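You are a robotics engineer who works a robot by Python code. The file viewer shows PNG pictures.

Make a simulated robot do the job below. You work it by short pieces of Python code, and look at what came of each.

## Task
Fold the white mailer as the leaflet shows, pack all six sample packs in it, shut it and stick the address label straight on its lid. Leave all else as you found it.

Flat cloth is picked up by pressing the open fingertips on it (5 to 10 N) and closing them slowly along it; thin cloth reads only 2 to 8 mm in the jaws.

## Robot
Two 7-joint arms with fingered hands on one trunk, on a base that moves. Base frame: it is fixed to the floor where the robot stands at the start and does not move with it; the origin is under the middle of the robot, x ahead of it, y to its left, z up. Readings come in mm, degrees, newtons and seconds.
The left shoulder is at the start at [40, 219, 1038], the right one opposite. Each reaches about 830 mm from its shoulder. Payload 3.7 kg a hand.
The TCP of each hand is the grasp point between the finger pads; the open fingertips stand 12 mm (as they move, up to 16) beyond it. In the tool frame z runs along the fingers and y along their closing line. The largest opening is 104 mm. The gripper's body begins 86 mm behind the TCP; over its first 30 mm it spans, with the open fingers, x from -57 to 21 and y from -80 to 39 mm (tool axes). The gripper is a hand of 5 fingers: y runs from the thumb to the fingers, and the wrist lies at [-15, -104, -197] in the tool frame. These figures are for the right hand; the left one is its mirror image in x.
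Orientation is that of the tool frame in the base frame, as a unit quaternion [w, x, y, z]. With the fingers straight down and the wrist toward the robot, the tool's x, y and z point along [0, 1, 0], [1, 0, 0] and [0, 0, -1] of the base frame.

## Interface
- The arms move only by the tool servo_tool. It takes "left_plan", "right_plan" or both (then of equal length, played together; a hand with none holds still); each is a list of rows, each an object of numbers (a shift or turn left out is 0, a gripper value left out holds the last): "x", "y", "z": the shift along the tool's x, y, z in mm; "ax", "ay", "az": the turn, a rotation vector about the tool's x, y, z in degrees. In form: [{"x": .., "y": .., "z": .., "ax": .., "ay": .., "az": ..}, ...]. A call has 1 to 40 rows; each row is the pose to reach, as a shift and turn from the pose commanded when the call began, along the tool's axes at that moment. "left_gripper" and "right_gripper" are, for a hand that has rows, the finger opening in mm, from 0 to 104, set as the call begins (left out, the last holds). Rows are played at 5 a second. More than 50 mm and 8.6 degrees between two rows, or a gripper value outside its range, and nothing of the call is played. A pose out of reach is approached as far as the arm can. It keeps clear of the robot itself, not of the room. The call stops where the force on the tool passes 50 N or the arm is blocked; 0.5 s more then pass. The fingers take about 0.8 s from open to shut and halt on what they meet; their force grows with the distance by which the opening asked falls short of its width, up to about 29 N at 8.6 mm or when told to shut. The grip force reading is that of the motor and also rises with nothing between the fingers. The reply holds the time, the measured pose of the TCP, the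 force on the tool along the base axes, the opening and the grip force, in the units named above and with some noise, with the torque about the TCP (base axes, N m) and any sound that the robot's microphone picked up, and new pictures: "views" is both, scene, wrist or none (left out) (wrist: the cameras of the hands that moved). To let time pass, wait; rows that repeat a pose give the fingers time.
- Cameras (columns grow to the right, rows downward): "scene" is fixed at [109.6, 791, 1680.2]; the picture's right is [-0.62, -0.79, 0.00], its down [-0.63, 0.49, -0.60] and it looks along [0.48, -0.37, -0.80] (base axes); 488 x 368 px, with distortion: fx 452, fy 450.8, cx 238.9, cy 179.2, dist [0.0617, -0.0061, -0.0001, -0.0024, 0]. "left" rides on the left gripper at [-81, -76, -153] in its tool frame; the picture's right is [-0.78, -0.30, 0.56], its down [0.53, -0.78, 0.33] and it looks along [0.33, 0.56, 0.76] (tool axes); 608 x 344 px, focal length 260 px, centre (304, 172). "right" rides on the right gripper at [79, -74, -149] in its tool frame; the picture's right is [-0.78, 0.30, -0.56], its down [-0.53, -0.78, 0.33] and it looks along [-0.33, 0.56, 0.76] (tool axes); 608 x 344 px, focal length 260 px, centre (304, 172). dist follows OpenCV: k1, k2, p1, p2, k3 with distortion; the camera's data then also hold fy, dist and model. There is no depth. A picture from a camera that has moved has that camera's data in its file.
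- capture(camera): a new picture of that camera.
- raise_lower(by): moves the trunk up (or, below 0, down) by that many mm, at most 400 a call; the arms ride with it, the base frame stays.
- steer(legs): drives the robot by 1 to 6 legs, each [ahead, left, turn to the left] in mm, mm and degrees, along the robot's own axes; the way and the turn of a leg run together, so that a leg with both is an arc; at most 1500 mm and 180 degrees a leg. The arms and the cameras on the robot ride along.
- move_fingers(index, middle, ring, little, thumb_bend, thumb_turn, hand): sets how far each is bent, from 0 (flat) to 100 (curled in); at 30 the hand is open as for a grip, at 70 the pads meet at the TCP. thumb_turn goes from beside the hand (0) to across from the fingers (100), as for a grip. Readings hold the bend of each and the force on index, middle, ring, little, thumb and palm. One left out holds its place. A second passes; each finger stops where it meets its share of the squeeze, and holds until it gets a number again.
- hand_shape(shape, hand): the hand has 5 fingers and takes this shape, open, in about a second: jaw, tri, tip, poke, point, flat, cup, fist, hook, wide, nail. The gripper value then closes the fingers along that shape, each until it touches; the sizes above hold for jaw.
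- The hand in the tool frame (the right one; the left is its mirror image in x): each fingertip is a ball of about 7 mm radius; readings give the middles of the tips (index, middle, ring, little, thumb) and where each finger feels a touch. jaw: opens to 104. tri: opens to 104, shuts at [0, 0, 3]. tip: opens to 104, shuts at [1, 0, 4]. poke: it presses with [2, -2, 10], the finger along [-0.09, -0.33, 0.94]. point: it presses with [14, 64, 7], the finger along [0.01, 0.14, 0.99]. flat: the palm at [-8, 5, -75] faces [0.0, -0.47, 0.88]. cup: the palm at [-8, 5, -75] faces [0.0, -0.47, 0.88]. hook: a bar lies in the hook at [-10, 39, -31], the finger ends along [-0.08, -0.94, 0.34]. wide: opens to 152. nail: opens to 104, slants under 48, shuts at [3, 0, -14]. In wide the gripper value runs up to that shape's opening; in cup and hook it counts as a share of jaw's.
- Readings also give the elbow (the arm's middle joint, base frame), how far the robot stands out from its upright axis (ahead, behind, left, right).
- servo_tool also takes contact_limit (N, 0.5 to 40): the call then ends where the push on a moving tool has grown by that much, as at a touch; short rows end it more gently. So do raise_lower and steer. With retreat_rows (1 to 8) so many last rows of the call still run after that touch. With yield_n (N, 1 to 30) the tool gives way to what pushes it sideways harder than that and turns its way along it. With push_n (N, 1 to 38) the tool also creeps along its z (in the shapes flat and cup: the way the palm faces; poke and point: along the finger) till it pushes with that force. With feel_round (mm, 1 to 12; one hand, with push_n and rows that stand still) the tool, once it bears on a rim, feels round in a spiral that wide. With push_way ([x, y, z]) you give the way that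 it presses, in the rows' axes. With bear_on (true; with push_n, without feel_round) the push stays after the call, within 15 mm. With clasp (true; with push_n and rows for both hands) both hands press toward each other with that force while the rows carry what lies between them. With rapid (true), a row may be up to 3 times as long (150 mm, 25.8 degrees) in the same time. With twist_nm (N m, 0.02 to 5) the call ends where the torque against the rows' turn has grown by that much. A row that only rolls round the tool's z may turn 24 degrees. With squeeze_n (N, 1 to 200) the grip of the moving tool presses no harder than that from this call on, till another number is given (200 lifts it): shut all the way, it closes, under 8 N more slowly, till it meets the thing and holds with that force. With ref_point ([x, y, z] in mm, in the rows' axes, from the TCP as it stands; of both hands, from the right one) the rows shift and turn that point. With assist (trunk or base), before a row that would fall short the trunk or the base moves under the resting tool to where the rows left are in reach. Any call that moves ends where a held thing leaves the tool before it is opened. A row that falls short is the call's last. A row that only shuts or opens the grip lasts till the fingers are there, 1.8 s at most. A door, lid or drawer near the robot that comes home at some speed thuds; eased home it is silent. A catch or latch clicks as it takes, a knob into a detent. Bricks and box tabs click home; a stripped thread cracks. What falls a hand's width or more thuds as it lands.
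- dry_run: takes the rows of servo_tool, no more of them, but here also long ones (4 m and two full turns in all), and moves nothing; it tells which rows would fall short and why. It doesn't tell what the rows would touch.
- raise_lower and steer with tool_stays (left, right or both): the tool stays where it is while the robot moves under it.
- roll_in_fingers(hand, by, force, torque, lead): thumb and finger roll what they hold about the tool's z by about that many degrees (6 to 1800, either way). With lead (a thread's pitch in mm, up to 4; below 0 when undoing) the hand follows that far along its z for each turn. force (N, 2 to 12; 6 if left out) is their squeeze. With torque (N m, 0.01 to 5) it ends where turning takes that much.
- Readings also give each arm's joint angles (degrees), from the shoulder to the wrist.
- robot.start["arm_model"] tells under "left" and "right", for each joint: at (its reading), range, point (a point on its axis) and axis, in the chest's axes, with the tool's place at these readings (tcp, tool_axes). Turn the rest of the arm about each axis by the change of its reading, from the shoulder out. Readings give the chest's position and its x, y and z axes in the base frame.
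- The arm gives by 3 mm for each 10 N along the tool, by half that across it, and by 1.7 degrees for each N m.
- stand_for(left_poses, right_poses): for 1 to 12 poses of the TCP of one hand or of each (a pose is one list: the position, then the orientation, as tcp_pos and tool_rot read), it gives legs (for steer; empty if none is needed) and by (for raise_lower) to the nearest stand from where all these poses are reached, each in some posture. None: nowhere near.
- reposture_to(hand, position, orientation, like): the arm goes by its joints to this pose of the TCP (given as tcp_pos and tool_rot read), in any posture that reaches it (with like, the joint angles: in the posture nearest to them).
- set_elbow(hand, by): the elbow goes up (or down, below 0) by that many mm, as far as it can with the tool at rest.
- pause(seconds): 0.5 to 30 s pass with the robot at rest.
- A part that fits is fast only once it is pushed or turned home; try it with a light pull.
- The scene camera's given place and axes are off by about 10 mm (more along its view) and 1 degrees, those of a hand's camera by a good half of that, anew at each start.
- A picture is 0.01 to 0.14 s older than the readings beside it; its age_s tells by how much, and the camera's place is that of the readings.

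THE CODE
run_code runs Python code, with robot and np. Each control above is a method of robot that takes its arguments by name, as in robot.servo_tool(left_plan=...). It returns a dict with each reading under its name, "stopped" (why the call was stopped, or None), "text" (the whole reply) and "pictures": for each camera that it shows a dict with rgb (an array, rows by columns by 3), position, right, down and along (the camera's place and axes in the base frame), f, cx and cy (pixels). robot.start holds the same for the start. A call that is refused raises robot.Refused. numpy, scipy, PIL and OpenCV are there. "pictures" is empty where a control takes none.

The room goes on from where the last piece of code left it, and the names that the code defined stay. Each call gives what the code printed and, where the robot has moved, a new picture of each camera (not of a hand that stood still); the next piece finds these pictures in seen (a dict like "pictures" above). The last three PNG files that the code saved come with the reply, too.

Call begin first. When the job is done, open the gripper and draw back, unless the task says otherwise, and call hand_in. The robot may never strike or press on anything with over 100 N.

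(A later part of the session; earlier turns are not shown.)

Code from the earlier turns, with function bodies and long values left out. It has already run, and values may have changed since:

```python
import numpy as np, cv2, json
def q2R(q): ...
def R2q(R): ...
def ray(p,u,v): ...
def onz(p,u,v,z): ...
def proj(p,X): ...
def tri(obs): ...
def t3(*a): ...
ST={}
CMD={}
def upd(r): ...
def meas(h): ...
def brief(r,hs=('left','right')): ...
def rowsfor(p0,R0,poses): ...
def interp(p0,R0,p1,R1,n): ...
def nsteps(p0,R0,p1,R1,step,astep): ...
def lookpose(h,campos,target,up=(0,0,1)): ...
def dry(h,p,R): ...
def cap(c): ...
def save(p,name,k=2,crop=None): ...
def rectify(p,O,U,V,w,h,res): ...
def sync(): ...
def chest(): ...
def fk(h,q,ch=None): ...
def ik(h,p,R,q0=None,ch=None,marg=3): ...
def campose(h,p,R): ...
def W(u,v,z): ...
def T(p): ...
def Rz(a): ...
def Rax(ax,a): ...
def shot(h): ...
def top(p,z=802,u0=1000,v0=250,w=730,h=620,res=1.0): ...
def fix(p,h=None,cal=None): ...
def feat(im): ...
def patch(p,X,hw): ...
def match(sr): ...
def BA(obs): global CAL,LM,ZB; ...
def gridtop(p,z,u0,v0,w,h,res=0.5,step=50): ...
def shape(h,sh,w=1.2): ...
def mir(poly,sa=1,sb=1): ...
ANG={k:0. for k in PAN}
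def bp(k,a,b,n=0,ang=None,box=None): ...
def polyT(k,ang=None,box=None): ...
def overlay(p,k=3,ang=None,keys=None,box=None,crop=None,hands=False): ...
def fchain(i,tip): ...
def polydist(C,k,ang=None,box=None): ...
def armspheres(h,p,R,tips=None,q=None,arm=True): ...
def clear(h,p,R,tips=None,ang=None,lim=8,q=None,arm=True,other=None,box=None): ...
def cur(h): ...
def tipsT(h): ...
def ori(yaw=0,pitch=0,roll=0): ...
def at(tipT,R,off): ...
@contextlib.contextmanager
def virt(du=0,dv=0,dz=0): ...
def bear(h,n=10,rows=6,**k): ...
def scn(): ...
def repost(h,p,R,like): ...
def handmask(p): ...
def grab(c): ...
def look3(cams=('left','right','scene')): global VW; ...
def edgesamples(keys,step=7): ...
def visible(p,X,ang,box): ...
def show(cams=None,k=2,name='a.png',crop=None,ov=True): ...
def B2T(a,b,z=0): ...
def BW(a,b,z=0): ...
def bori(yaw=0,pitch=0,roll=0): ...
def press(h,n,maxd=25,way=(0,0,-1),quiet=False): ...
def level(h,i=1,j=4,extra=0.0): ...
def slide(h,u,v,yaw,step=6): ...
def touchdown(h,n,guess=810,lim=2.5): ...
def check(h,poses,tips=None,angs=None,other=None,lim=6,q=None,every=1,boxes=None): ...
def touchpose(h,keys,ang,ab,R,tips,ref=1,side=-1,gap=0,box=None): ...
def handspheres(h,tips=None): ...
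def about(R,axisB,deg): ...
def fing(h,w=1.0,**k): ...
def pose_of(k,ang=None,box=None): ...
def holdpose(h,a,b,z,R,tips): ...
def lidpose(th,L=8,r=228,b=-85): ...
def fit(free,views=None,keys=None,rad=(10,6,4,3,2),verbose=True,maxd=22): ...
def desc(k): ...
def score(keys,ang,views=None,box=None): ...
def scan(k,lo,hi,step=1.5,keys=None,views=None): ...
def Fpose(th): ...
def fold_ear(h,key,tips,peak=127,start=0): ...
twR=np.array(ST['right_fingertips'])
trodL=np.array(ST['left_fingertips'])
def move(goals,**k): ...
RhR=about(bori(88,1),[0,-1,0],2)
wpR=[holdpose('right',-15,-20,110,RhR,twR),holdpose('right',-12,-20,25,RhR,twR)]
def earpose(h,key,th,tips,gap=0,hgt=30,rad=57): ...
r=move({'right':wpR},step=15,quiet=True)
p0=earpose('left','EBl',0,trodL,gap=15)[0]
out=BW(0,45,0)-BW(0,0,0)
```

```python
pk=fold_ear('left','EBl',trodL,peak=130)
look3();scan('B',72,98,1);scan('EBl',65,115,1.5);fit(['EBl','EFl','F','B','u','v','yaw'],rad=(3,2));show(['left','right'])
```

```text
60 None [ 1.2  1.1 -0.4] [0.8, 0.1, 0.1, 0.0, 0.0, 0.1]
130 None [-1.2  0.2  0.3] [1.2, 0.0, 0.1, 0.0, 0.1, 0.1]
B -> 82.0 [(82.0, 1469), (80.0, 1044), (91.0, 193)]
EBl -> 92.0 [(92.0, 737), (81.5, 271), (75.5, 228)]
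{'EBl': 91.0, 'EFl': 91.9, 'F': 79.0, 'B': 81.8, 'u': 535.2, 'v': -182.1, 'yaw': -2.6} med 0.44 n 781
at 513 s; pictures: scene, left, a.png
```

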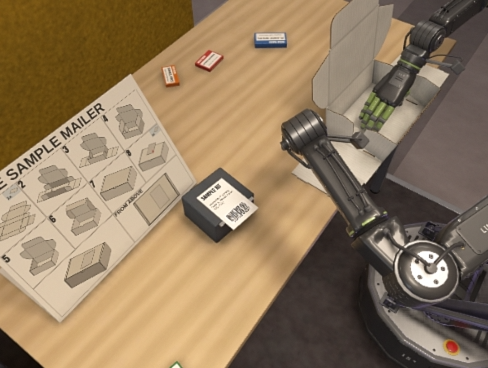

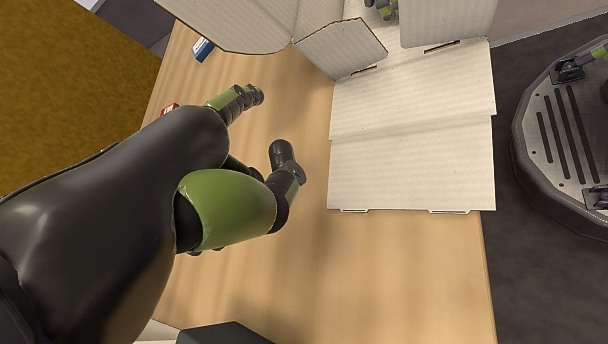

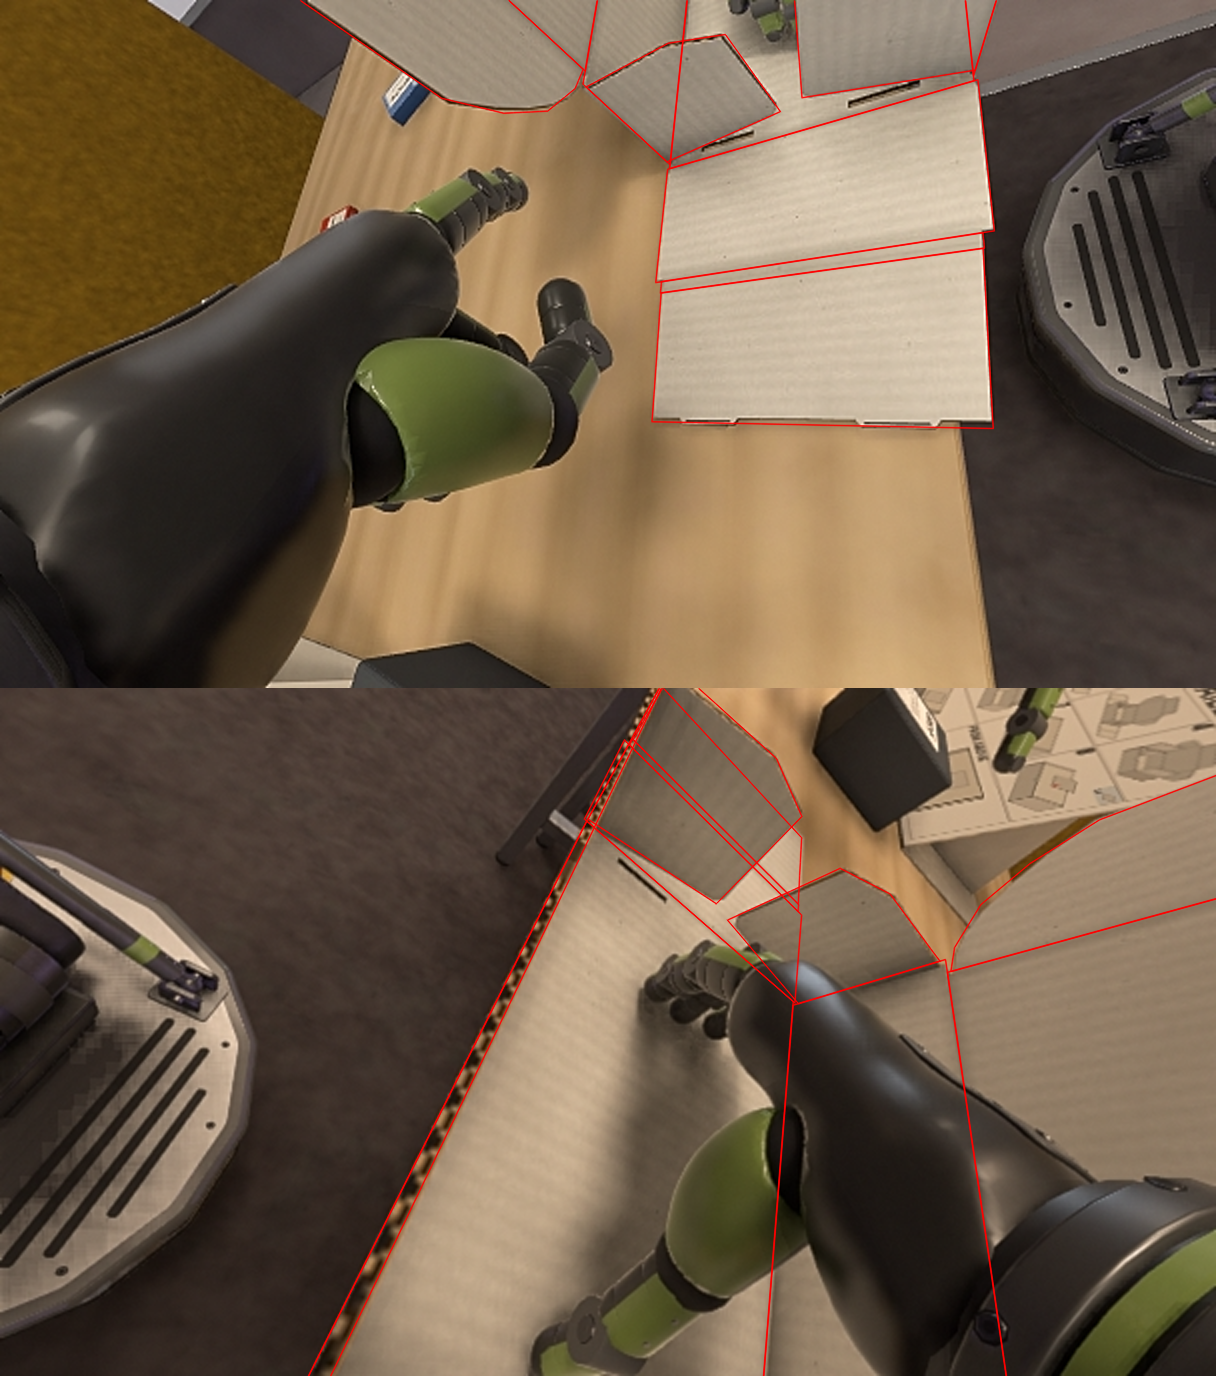

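```python
r=move({'right':(CMD['right'][0]+[0,0,22],None)},step=8,quiet=True)
r=move({'left':(W(520,130,960),bori(-45,10))},quiet=True)
r=upd(robot.steer(legs=[[-140,0,0]],tool_stays='right'));sync();brief(r);print(T(chest()[0]))
def Spose(h,th,tips,gap=0):
    sg=1 if h=='left' else -1;k='Sl' if sg>0 else 'Sr'
    R=bori(-sg*np.interp(th,[0,40,90],[20,25,40]),15)
    an={k:th};a=np.interp(th,[0,20,40],[-72,-66,-58])
    pz,d,nm=touchpose(h,[k,'R'+k[1],'I'+k[1]],an,(a,sg*(126.5+68)),R,tips,ref=0,gap=gap)
    return pz,an,nm
oth=cur('right')
pp=[Spose('left',0,trodL,gap=8)]+[Spose('left',t,trodL) for t in(0,10,20,40,60,75,90)]
p0,R0=pp[0][0]
preS=[(p0+W(-40,0,110),R0),(p0+W(-40,0,0),R0)]
print([x[2] for x in pp])
check('left',preS+[x[0] for x in pp],trodL,[{},{},{}]+[x[1] for x in pp[1:]],other=oth,lim=12)
nF=[touchpose('left','F',{'F':t},(-81.5-62,60),bori(-30,15),trodL,ref=0)[0] for t in(68,80,92)]
check('left',nF,trodL,[{},{'F':80},{'F':92}],other=oth,lim=12);
```

```text
left: p=[330.5, 229.8, 960.4] F=[-0.6, 0.7, -0.6] w=50.6 ff=[0.1, 0.0, 0.1, 0.0, 0.1, 0.0]
right: p=[551.9, -45.5, 816.8] F=[0.6, -0.4, 0.3] w=130.7 ff=[0.1, 0.0, 0.0, 0.0, 0.1, 0.0]
[  -2.2 -181.6 1096.3]
['index2', 'index2', 'index2', 'index2', 'index2', 'index3', 'index3', 'index3']
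l 0 [356.1  60.1 834.2] [ 32  90 -60 141  23 -34  60] SHORT 7 1 {}
l 1 [356.1  60.1 724.2] [ 18  78 -64 130  -8 -32  76]  {}
l 2 [396.1  60.1 724.2] [ 26  74 -66 124   3 -31  67]  {'Sl': (6.8, 'index2'), 'Rl': (9.6, 'index2'), 'table': (3.9, 'index3')}
l 3 [396.1  60.1 732.2] [ 27  75 -66 125   5 -31  66]  {'Sl': (0.1, 'index2'), 'Rl': (4.4, 'index2'), 'Il': (9.2, 'index2'), 'table': (3.9, 'index3')}
l 4 [400.2  63.8 743.9] [ 30  76 -67 125  10 -30  62]  {'Sl': (0.0, 'index2'), 'Rl': (2.6, 'index2'), 'Il': (6.7, 'index2'), 'table': (0.8, 'index3')}
l 5 [404.2  64.8 757.6] [ 33  78 -67 126  15 -29  58]  {'Sl': (0.0, 'index2'), 'Rl': (1.0, 'index2'), 'Il': (4.4, 'index2'), 'table': (3.1, 'index3')}
l 6 [413.9  57.8 784.9] [ 40  78 -68 127  28 -29  48]  {'Sl': (0.2, 'index2'), 'Rl': (0.0, 'index2'), 'Il': (0.2, 'index2')}
l 7 [418.8  45.9 805.4] [ 46  78 -70 126  43 -28  33]  {'Sl': (-0.0, 'index3'), 'Rl': (1.1, 'index2'), 'Il': (3.6, 'index2')}
l 8 [422.8  35.3 814.1] [ 50  77 -72 125  54 -28  21]  {'Sl': (0.0, 'index3'), 'Rl': (4.4, 'index2'), 'Il': (8.1, 'index2')}
l 9 [427.2  22.6 818.5] [ 53  75 -73 123  63 -28  11]  {'EFl': (4.2, 'index3'), 'Sl': (0.0, 'index3'), 'Rl': (7.8, 'index3'), 'Il': (11.5, 'index2')}
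l 0 [359.  -59.9 805. ] [ 25  59 -54 141  21 -56  45] SHORT 2 0 {'F': (11.6, 'index3')}
l 1 [371.  -60.5 810.2] [ 28  59 -53 140  23 -57  44]  {'F': (-0.0, 'index3')}
l 2 [383.8 -61.1 812.7] [ 30  57 -53 138  25 -57  42]  {'F': (-0.0, 'index3')}
at 519 s; pictures: scene, right, left
```

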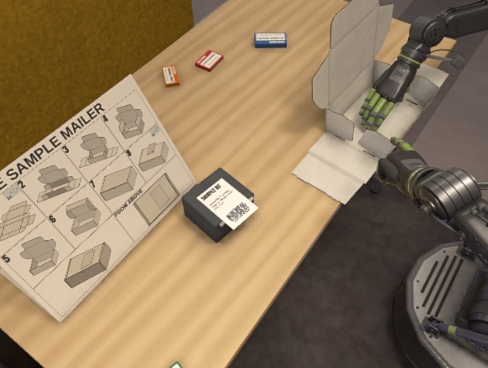

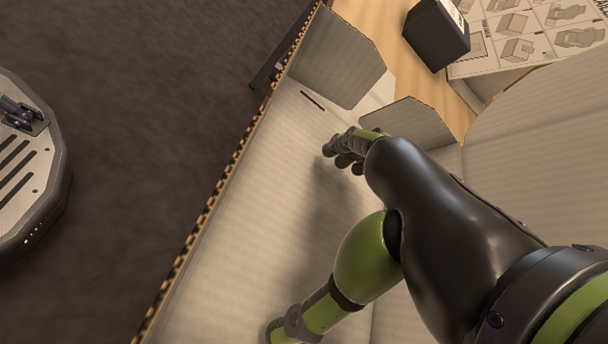

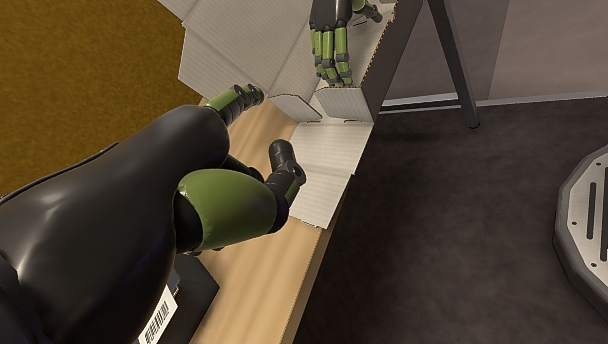

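```python
r=upd(robot.steer(legs=[[-10,-90,0]],tool_stays='right'));sync();brief(r);print(T(chest()[0]))
r=move({'left':(W(420,110,950),bori(-40,8))},quiet=True)
look3();fit(['EBl','EFl','F','B','u','v','yaw'],rad=(3,2))
def Spose(h,th,tips,gap=0,a0=-74):
    sg=1 if h=='left' else -1;k='Sl' if sg>0 else 'Sr'
    R=bori(-sg*np.interp(th,[0,40,90],[25,30,45]),np.interp(th,[0,40],[10,5]))
    an={k:th};a=np.interp(th,[0,12,25,40],[a0,a0,-66,-58])
    pz,d,nm=touchpose(h,[k,'R'+k[1],'I'+k[1]],an,(a,sg*(126.5+66)),R,tips,ref=0,gap=gap)
    return pz,an,nm
oth=cur('right')
pp=[Spose('left',0,trodL,gap=8)]+[Spose('left',t,trodL) for t in(0,10,20,40,60,75,90)]
p0,R0=pp[0][0]
preS=[(p0+W(-35,0,100),R0),(p0+W(-35,0,0),R0)]
nF=[touchpose('left','F',{'F':t},(-81.5-62,70),bori(-40,5),trodL,ref=0)[0] for t in(66,80,92)]
q=check('left',nF,trodL,[{},{'F':80},{'F':92}],other=oth,lim=12);
check('left',preS+[x[0] for x in pp],trodL,[{},{},{}]+[x[1] for x in pp[1:]],other=oth,lim=8,q=q);
```

```text
left: p=[344.4, 144.8, 958.8] F=[-0.8, -0.7, 0.3] w=50.6 ff=[0.1, 0.1, 0.0, 0.1, 0.0, 0.0]
right: p=[551.0, -43.3, 816.2] F=[-0.1, -0.6, 0.0] w=130.7 ff=[0.1, 0.1, 0.0, 0.0, 0.0, 0.0]
[ -11.4 -269.9 1097.8]
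{'EBl': 90.9, 'EFl': 90.8, 'F': 79.3, 'B': 81.6, 'u': 535.0, 'v': -181.4, 'yaw': -2.6} med 0.36 n 1061
l 0 [362.6 -33.4 819.9] [ 39  81 -56 130  69 -40   7]  {}
l 1 [376.5 -34.  826.1] [ 41  79 -55 128  71 -42   5]  {'F': (0.0, 'index3')}
l 2 [389.3 -34.6 828.6] [ 42  77 -55 126  72 -44   4]  {'F': (0.0, 'index3')}
l 0 [359.2  67.1 830.7] [ 47  99 -72 127  74 -20   8]  {}
l 1 [359.2  67.1 730.7] [ 40  89 -81 118  33 -10  39]  {}
l 2 [394.2  67.1 730.7] [ 47  84 -84 112  52 -12  21]  {'Sl': (6.6, 'index2'), 'table': (6.2, 'index3')}
l 3 [394.2  67.1 738.7] [ 48  85 -84 113  55 -13  19]  {'Sl': (0.1, 'index2'), 'Rl': (4.9, 'index2'), 'table': (6.2, 'index3')}
l 4 [394.7  71.4 753.3] [ 51  87 -83 114  69 -16   6]  {'Sl': (0.1, 'index2'), 'Rl': (3.8, 'index2'), 'table': (6.1, 'index3')}
l 5 [400.1  73.6 766.9] [ 53  87 -81 113  78 -20  -2]  {'Sl': (0.0, 'index2'), 'Rl': (1.3, 'index2'), 'Il': (4.4, 'index2'), 'table': (3.3, 'index3')}
l 6 [412.   69.2 796.9] [ 57  85 -78 113  85 -30  -8]  {'Sl': (1.5, 'index2'), 'Rl': (0.0, 'index2'), 'Il': (0.0, 'index2')}
l 7 [417.9  56.2 819.4] [ 60  84 -75 112  93 -36 -17]  {'Sl': (0.0, 'index2'), 'Rl': (0.7, 'index2'), 'Il': (2.3, 'index2')}
l 8 [422.7  45.7 828.1] [ 61  82 -74 111  97 -39 -23]  {'Sl': (-0.0, 'index3'), 'Rl': (3.8, 'index2'), 'Il': (7.5, 'index2')}
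l 9 [427.9  33.4 832.4] [ 62  79 -73 109 100 -42 -28]  {'EFl': (3.5, 'index3'), 'Sl': (-0.0, 'index3'), 'Rl': (7.4, 'index2')}
at 523 s; pictures: scene, left
```

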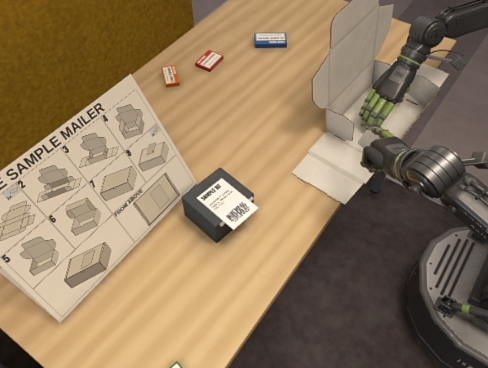

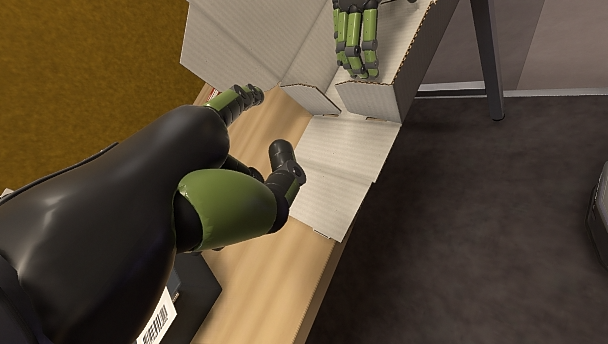

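```python
touchdown('right',16)
r=move({'left':[(nF[0][0]+W(-10,0,70),nF[0][1]),nF[0]]},step=20,quiet=True)
r=move({'left':nF[1:]},step=3,contact_limit=6,hold=8)
r=move({'left':[nF[0],(nF[0][0]+W(-10,60,60),nF[0][1])]},step=6,quiet=True)
look3();scan('F',74,95,1);fit(['EFl','F','u','v','yaw'],rad=(3,2))
def Spose(h,th,tips,gap=0,a0=-74):
    sg=1 if h=='left' else -1;k='Sl' if sg>0 else 'Sr'
    R=bori(-sg*np.interp(th,[0,40,90],[10,22,42]),np.interp(th,[0,40],[8,5]))
    an={k:th};a=np.interp(th,[0,12,25,40],[a0,a0,-66,-58])
    pz,d,nm=touchpose(h,[k,'R'+k[1],'I'+k[1]],an,(a,sg*(126.5+66)),R,tips,ref=0,gap=gap)
    return pz,an,nm
pp=[Spose('left',0,trodL,gap=8)]+[Spose('left',t,trodL) for t in(0,10,20,40,60,75,90)]
p0,R0=pp[0][0]
preS=[(p0+W(-25,30,110),R0),(p0+W(-30,0,0),R0)]
check('left',preS+[x[0] for x in pp],trodL,[{},{},{}]+[x[1] for x in pp[1:]],other=oth,lim=8);
```

```text
touch True [811.1 810.1 814.5 834.6 809.6]
right press 10.5 F [-2.1 -4.2 14.4] [0.0, 7.8, 0.0, 0.1, 6.9, 0.1] z 804.6
left: p=[383.1, 75.4, 829.6] F=[-4.1, -0.6, -0.3] w=50.1 ff=[3.9, 0.0, 0.0, 0.0, 0.0, 0.1]
  >left joints allow a turn about the tool's z of: [190.0, -140.0]
F -> 89.0 [(89.0, 2474), (79.0, 1659)]
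{'EFl': 90.1, 'F': 88.0, 'u': 536.2, 'v': -181.9, 'yaw': -2.8} med 0.46 n 977
l 0 [358.6  76.1 845.1] [ 45 100 -67 133  48 -31  45]  {}
l 1 [353.6  46.1 735.1] [ 36  86 -77 127   8 -31  73]  {}
l 2 [383.6  46.1 735.1] [ 39  83 -77 122  17 -32  66]  {'Sl': (5.7, 'index2'), 'table': (4.4, 'index3')}
l 3 [383.6  46.1 743.1] [ 40  83 -76 123  19 -32  65]  {'Sl': (0.1, 'index2'), 'Rl': (7.5, 'index2'), 'table': (4.4, 'index3')}
l 4 [385.   53.  756.2] [ 43  85 -76 123  29 -29  54]  {'Sl': (0.1, 'index2'), 'Rl': (5.8, 'index2'), 'table': (4.3, 'index3')}
l 5 [391.6  58.2 767.4] [ 46  86 -76 121  42 -28  41]  {'Sl': (0.0, 'index2'), 'Rl': (2.7, 'index2'), 'Il': (7.4, 'index2'), 'table': (1.2, 'index3')}
l 6 [406.2  59.5 795.5] [ 51  86 -73 118  65 -31  17]  {'Sl': (1.6, 'index2'), 'Rl': (0.0, 'index2'), 'Il': (0.2, 'index2')}
l 7 [413.   49.4 819.1] [ 54  84 -71 116  81 -35  -1]  {'Sl': (-0.0, 'index2'), 'Rl': (0.8, 'index2'), 'Il': (1.8, 'index2')}
l 8 [419.1  40.6 828.1] [ 56  82 -69 114  89 -38 -12]  {'Sl': (-0.0, 'index3'), 'Rl': (3.3, 'index2'), 'Il': (6.7, 'index2')}
l 9 [425.8  30.4 832.4] [ 57  80 -68 111  95 -42 -21]  {'EFl': (3.0, 'index3'), 'Sl': (-0.0, 'index3'), 'Rl': (7.1, 'index2')}
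at 540 s; pictures: scene, right, left
```

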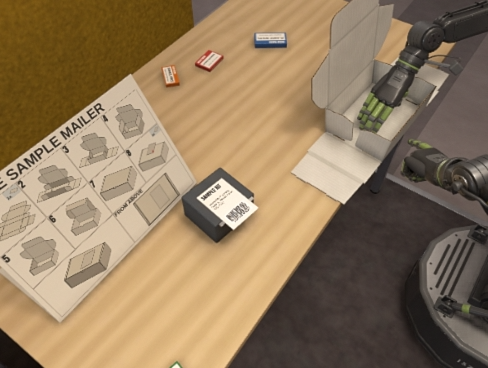

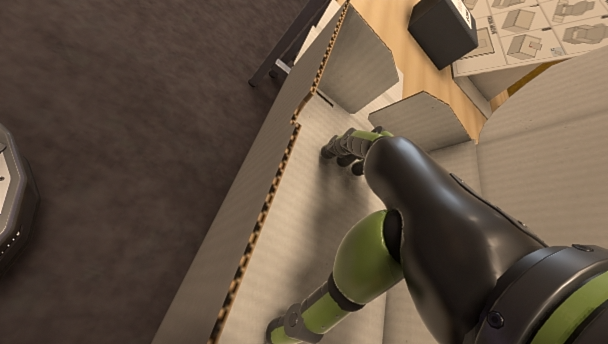

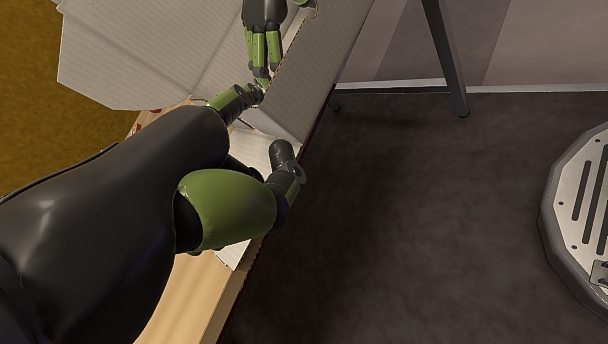

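```python
def Spose(h,th,tips,gap=0,a0=-75):
    sg=1 if h=='left' else -1;k='Sl' if sg>0 else 'Sr'
    R=bori(-sg*np.interp(th,[0,40,90],[10,22,42]),np.interp(th,[0,40],[8,5]))
    an={k:th};a=np.interp(th,[0,22,35,50],[a0,a0,-66,-56])
    pz,d,nm=touchpose(h,[k,'R'+k[1],'I'+k[1]],an,(a,sg*(126.5+64)),R,tips,ref=0,gap=gap)
    return pz,an,nm
press('right',20)
p0,R0=Spose('left',0,trodL,gap=8)[0]
r=move({'left':[(p0+W(-25,30,110),R0),(p0+W(-30,0,0),R0)]},step=20,quiet=True)
r=move({'left':(p0,R0)},step=5,contact_limit=3,quiet=True);print(r.get('stopped'))
r=move({'left':[Spose('left',t,trodL)[0] for t in(0,10,22,35)]},step=5,contact_limit=7,hold=2);brief(r,['right'])
look3();scan('Sl',10,45,1.5);fit(['Sl','u','v','yaw'],rad=(3,2));show(['left','scene'])
```

```text
right press 3.8 F [-0.6 -2.3 19.9] [0.9, 7.0, 0.0, 0.0, 12.3, 0.0] z 803.6
None
left: p=[364.8, 166.7, 785.2] F=[-3.6, 0.4, -2.0] w=51.8 ff=[3.4, 0.0, 0.1, 0.1, 0.0, 0.0]
  >left joints allow a turn about the tool's z of: [0.0, -140.0]
right: p=[553.7, -41.9, 803.9] F=[2.6, -0.6, 19.3] w=131.6 ff=[1.0, 6.3, 0.0, 0.1, 12.2, 0.0]
  >left joints allow a turn about the tool's z of: [0.0, -140.0]
Sl -> 37.0 [(37.0, 1365), (31.0, 1298), (14.5, 155)]
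{'Sl': 38.6, 'u': 538.2, 'v': -181.3, 'yaw': -4.1} med 0.4 n 839
at 550 s; pictures: scene, left, a.png
```

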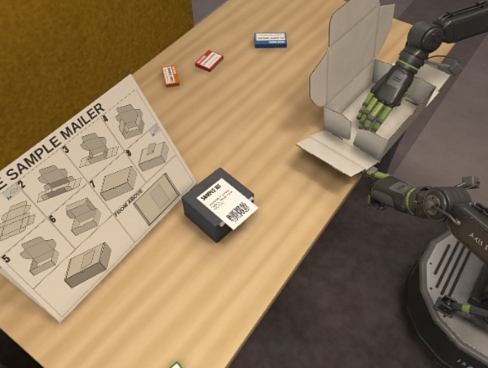

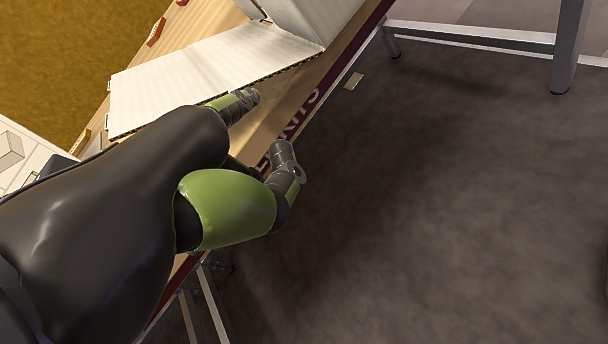

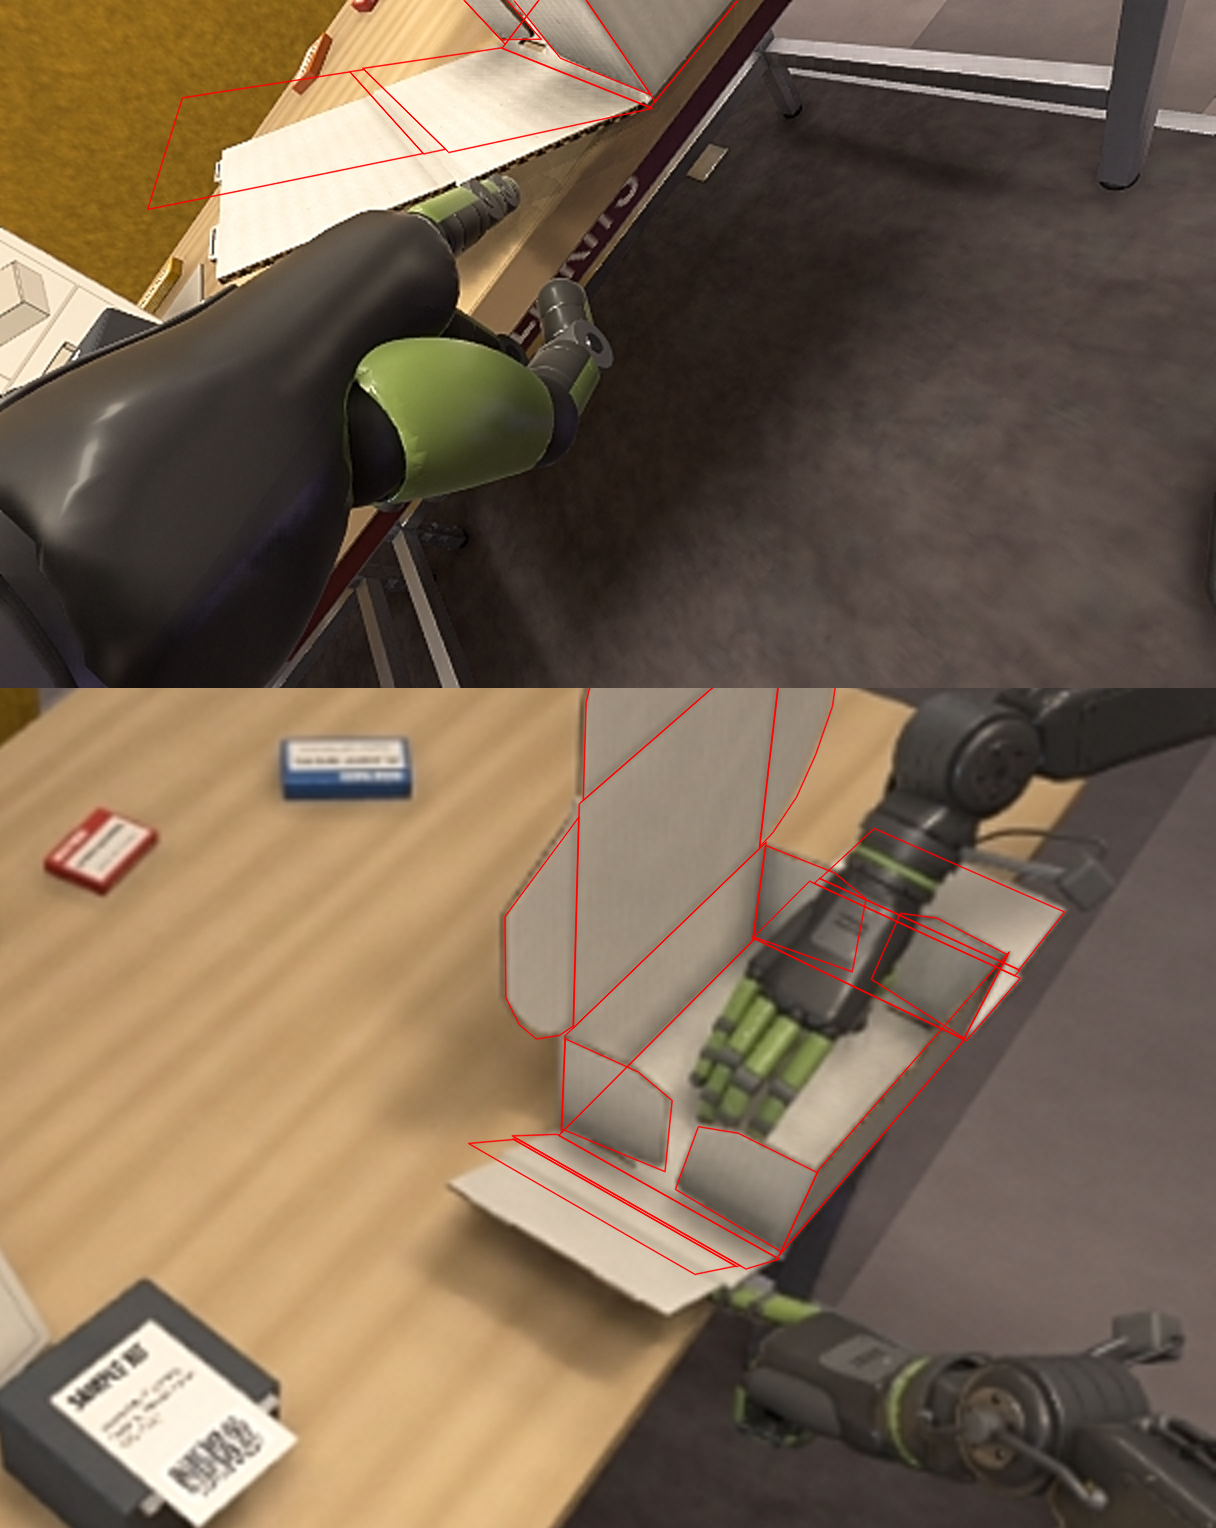

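```python
ANG['Sl']=22;fit(['Sl','Rl','u','v','yaw'],rad=(5,3,2))
def inpanel(k,X):
    R,t=pose_of(k);return (np.array(X)-t)@R
print(inpanel('Sl',tipsT('left')[0]),clear('left',*meas('left'),arm=False))
def Spose(h,th,tips,gap=0,a0=-70,pit=30):
    sg=1 if h=='left' else -1;k='Sl' if sg>0 else 'Sr'
    R=bori(-sg*np.interp(th,[0,40,90],[10,18,40]),np.interp(th,[0,40,70],[pit,pit,15]))
    an={k:th,'R'+k[1]:0,'I'+k[1]:0};a=np.interp(th,[0,25,35,50],[a0,a0,-62,-55])
    pz,d,nm=touchpose(h,[k,'R'+k[1],'I'+k[1]],an,(a,sg*(126.5+62)),R,tips,ref=0,gap=gap)
    return pz,an,nm
pp=[Spose('left',t,trodL) for t in(25,35,50,70,90)];print([x[2] for x in pp])
check('left',[x[0] for x in pp],trodL,[x[1] for x in pp],other=cur('right'),lim=8);
```

```text
{'Sl': 31.0, 'Rl': -17.4, 'u': 538.3, 'v': -181.4, 'yaw': -4.1} med 0.39 n 852
[-71.8 189.8 -17.9] {'Sl': (0.9, 'index2'), 'Rl': (4.5, 'index2'), 'Il': (8.0, 'index2')}
['index2', 'index2', 'index2', 'index3', 'index3']
l 0 [418.8  45.3 745.3] [-12  74 -26 114 -42 -13 105]  {'Sl': (0.0, 'index2'), 'Rl': (7.7, 'index2')}
l 1 [427.7  42.5 756.8] [ -7  76 -29 114 -39 -11 104]  {'Sl': (0.0, 'index2'), 'Rl': (4.7, 'index2')}
l 2 [432.3  40.  778.1] [ 25  83 -59 114 -10  -6  82]  {'Sl': (0.0, 'index2'), 'Rl': (3.1, 'index2'), 'Il': (6.8, 'index2')}
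l 3 [430.3  37.4 806. ] [ 32  82 -53 113  87 -23 -14]  {'Sl': (0.0, 'index3'), 'Rl': (5.9, 'index2')}
l 4 [438.8  25.9 812.5] [ 33  78 -49 108 102 -31 -34]  {'EFl': (3.0, 'index3'), 'Sl': (0.0, 'index3')}
at 550 s; pictures: none, as the robot has not moved
```

```python
ANG.update(Sl=23,Rl=0)
def Spose(h,th,tips,gap=0,a0=-72):
    sg=1 if h=='left' else -1;k='Sl' if sg>0 else 'Sr'
    R=bori(-sg*np.interp(th,[0,25,50,90],[12,22,35,45]),6)
    an={k:th,'R'+k[1]:0,'I'+k[1]:0};a=np.interp(th,[0,50,70],[a0,a0,-58])
    pz,d,nm=touchpose(h,[k,'R'+k[1],'I'+k[1]],an,(a,sg*(126.5+62)),R,tips,ref=0,gap=gap)
    return pz,an,nm
pp=[Spose('left',t,trodL) for t in(35,45,55,65)];print([x[2] for x in pp]);print(T(CMD['left'][0]))
check('left',[x[0] for x in pp],trodL,[x[1] for x in pp],lim=8)
r=move({'left':[x[0] for x in pp]},step=5,astep=2.5,contact_limit=6,hold=2);brief(r,['right'])
look3();scan('Sl',35,75,1.5);fit(['Sl','u','v','yaw'],rad=(3,2));print(inpanel('Sl',tipsT('left')[0]));show(['left','scene'])
```

```text
['index2', 'index2', 'index2', 'index3']
[397.2  58.6 787.9]
l 0 [405.6  68.5 787.9] [ 48  86 -70 114  81 -28  -5]  {'Sl': (0.0, 'index2'), 'Rl': (2.7, 'index2'), 'Il': (7.0, 'index2')}
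l 1 [410.8  67.6 800.3] [ 49  85 -68 111  92 -31 -18]  {'Sl': (0.0, 'index2'), 'Rl': (2.0, 'index2'), 'Il': (5.5, 'index2')}
l 2 [418.2  62.8 810.3] [ 50  83 -67 109  98 -35 -25]  {'Sl': (0.0, 'index2'), 'Rl': (1.3, 'index2'), 'Il': (4.4, 'index2')}
l 3 [427.6  55.3 817.6] [ 52  81 -66 108  99 -39 -27]  {'Sl': (-0.0, 'index3'), 'Rl': (3.4, 'index2'), 'Il': (5.8, 'index2')}
left: p=[395.0, 173.3, 818.2] F=[0.2, 0.8, -0.6] w=44.0 ff=[0.6, 0.0, 0.0, 0.0, 0.0, 0.0]
  >left joints allow a turn about the tool's z of: [160.0, -170.0]
right: p=[553.7, -41.8, 803.8] F=[2.1, -0.2, 20.9] w=131.7 ff=[1.1, 6.6, 0.0, 0.0, 12.7, 0.1]
  >left joints allow a turn about the tool's z of: [160.0, -170.0]
Sl -> 54.5 [(54.5, 1961), (57.5, 1791), (50.0, 1523)]
{'Sl': 53.9, 'u': 538.3, 'v': -183.2, 'yaw': -4.3} med 0.45 n 901
[-63.1 188.2 -16.5]
at 554 s; pictures: scene, left, a.png
```

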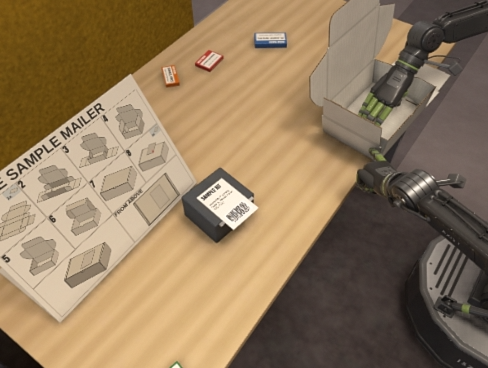

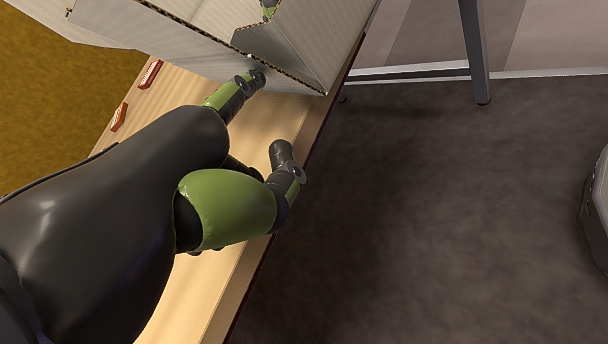

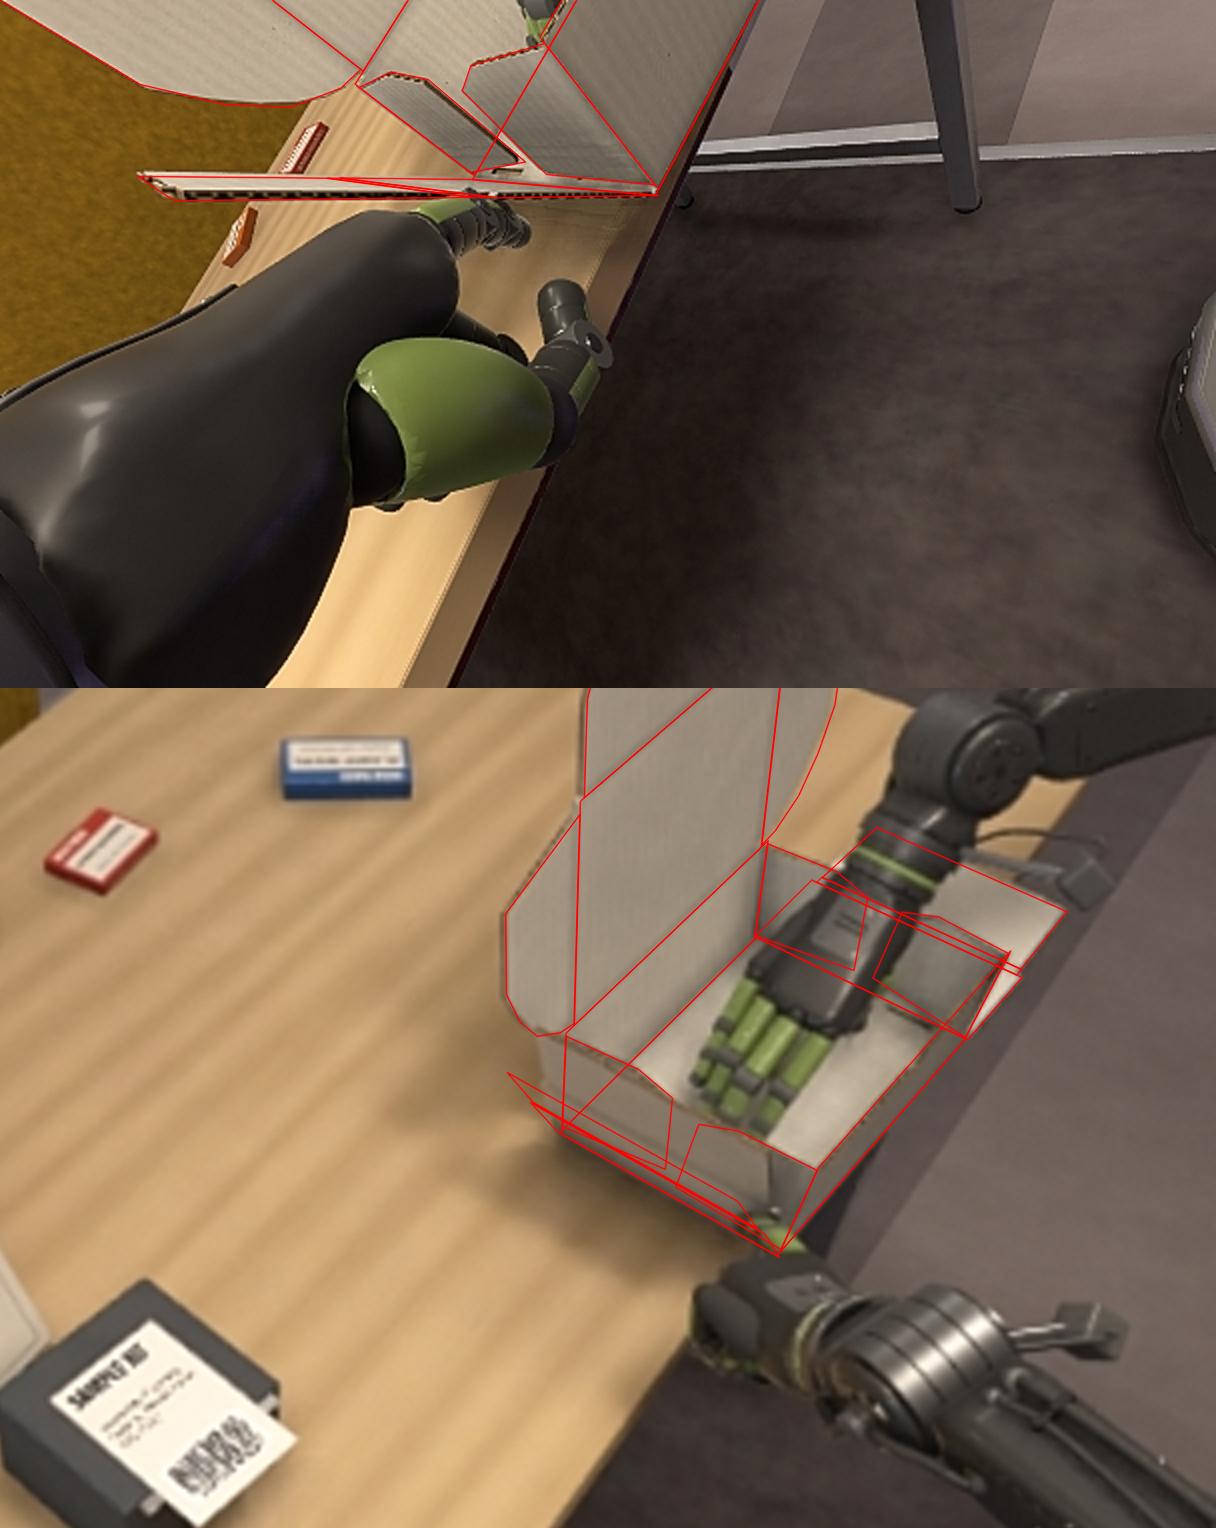

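```python
r=move({'left':[Spose('left',t,trodL)[0] for t in(72,80,90)]},step=3,astep=2,contact_limit=7,hold=6);brief(r,['right'])
print(ST['left_fingertips'][0])
look3();scan('Sl',70,95,1);fit(['Sl','F','B','u','v','yaw'],rad=(3,2));print(inpanel('Sl',tipsT('left')[0]));show(['left','right'])
```

```text
left: p=[411.9, 153.7, 825.1] F=[0.3, 1.3, -0.4] w=59.1 ff=[1.4, 0.0, 0.0, 0.0, 0.1, 0.1]
  >left joints allow a turn about the tool's z of: [160.0, -170.0]
right: p=[553.6, -41.8, 803.8] F=[1.2, -0.9, 19.9] w=131.7 ff=[1.0, 6.8, 0.1, 0.0, 12.4, 0.1]
  >left joints allow a turn about the tool's z of: [160.0, -170.0]
[-2.9, 102.9, -35.5]
Sl -> 90.0 [(90.0, 1258), (87.0, 1152), (93.0, 994)]
{'Sl': 89.4, 'F': 87.7, 'B': 81.8, 'u': 539.6, 'v': -183.1, 'yaw': -4.2} med 0.47 n 742
[-49.4 196.5  -8.9]
at 560 s; pictures: scene, left, a.png
```

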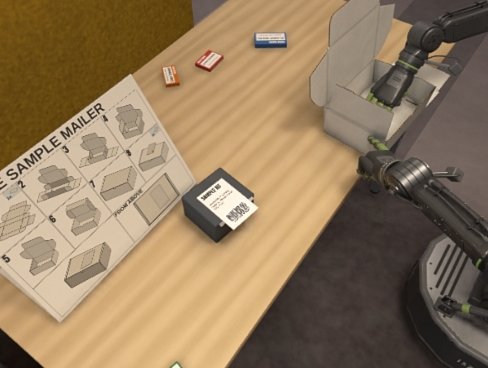

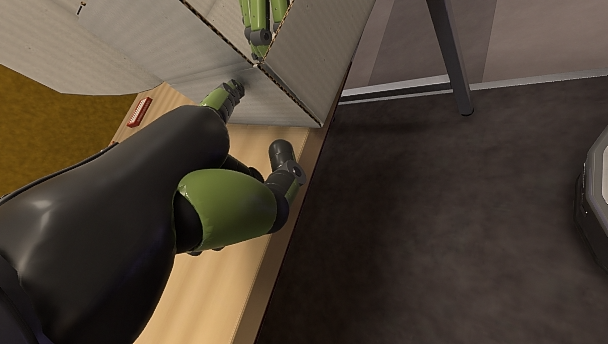

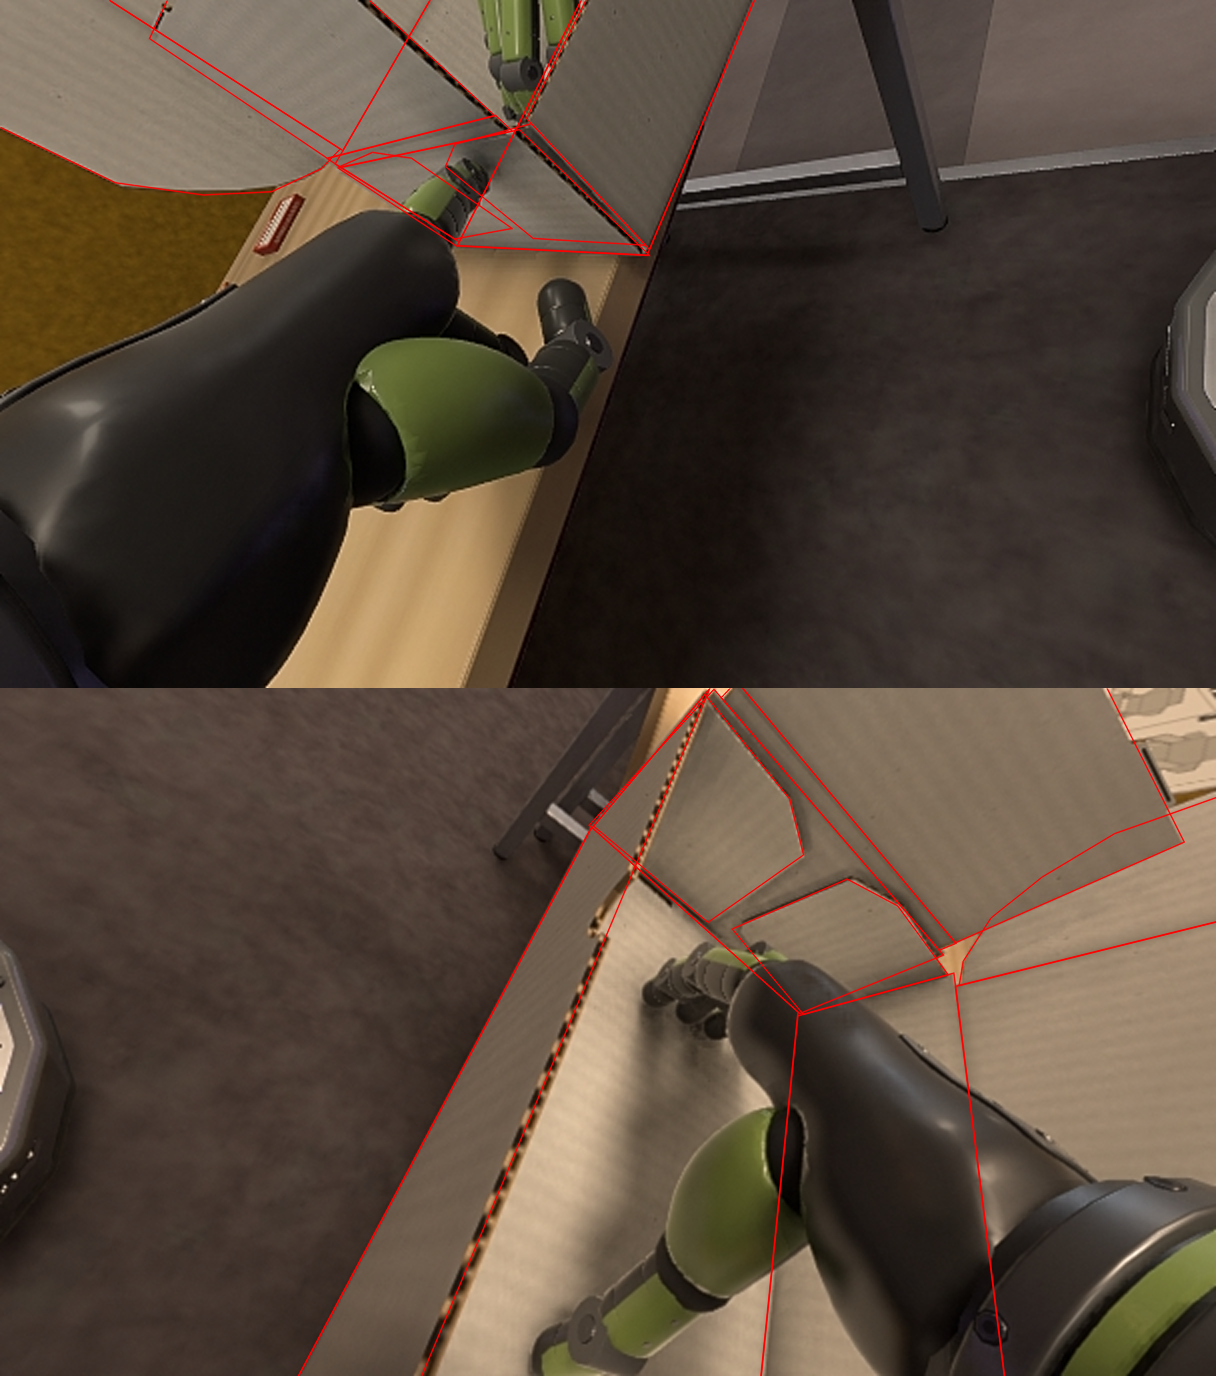

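```python
r=move({'left':[Spose('left',t,trodL)[0] for t in(75,60,45)]},step=6,quiet=True)
p,R=CMD['left'];r=move({'left':[(p+W(-30,50,20),R),(W(430,170,940),bori(-65,10))]},step=15,quiet=True)
r=move({'right':(CMD['right'][0]+[0,0,25],None)},step=8,quiet=True)
shape('left','jaw',0.5);shape('right','jaw',0.5)
r=move({'right':(None,None),'left':(None,None)},right_gripper=50,left_gripper=75,hold=4,quiet=True)
r=upd(robot.steer(legs=[[100,100,0]],tool_stays='both'));sync();brief(r);print(T(chest()[0]))
look3();scan('Sl',40,75,1);fit(['Sl','F','B','u','v','yaw'],rad=(3,2));show(['left','scene'])
print(ST['left_fingertips'],ST['right_fingertips'])
```

```text
left: p=[365.7, 283.5, 937.9] F=[-0.2, 0.0, -0.3] w=73.1 ff=[0.0, 0.1, 0.0, 0.0, 0.0, 0.1]
right: p=[550.2, -41.6, 815.1] F=[-0.1, 1.8, 4.9] w=48.3 ff=[0.0, 0.0, 0.1, 0.0, 4.8, 0.1]
[  86.7 -168.8 1100.5]
Sl -> 48.0 [(48.0, 1510), (60.0, 1115), (71.0, 944)]
{'Sl': 48.5, 'F': 88.5, 'B': 81.8, 'u': 538.6, 'v': -182.8, 'yaw': -4.1} med 0.4 n 979
[[-6.0, 44.5, 3.9], [11.5, 44.5, 3.9], [27.6, 44.7, 0.0], [42.5, 45.3, -13.6], [0.1, -44.6, 3.1]] [[5.8, 32.0, 4.4], [-11.0, 31.7, 3.2], [-27.4, 33.3, 0.1], [-41.6, 33.4, -12.3], [-1.1, -30.5, 2.3]]
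at 576 s; pictures: scene, right, left, a.png
```

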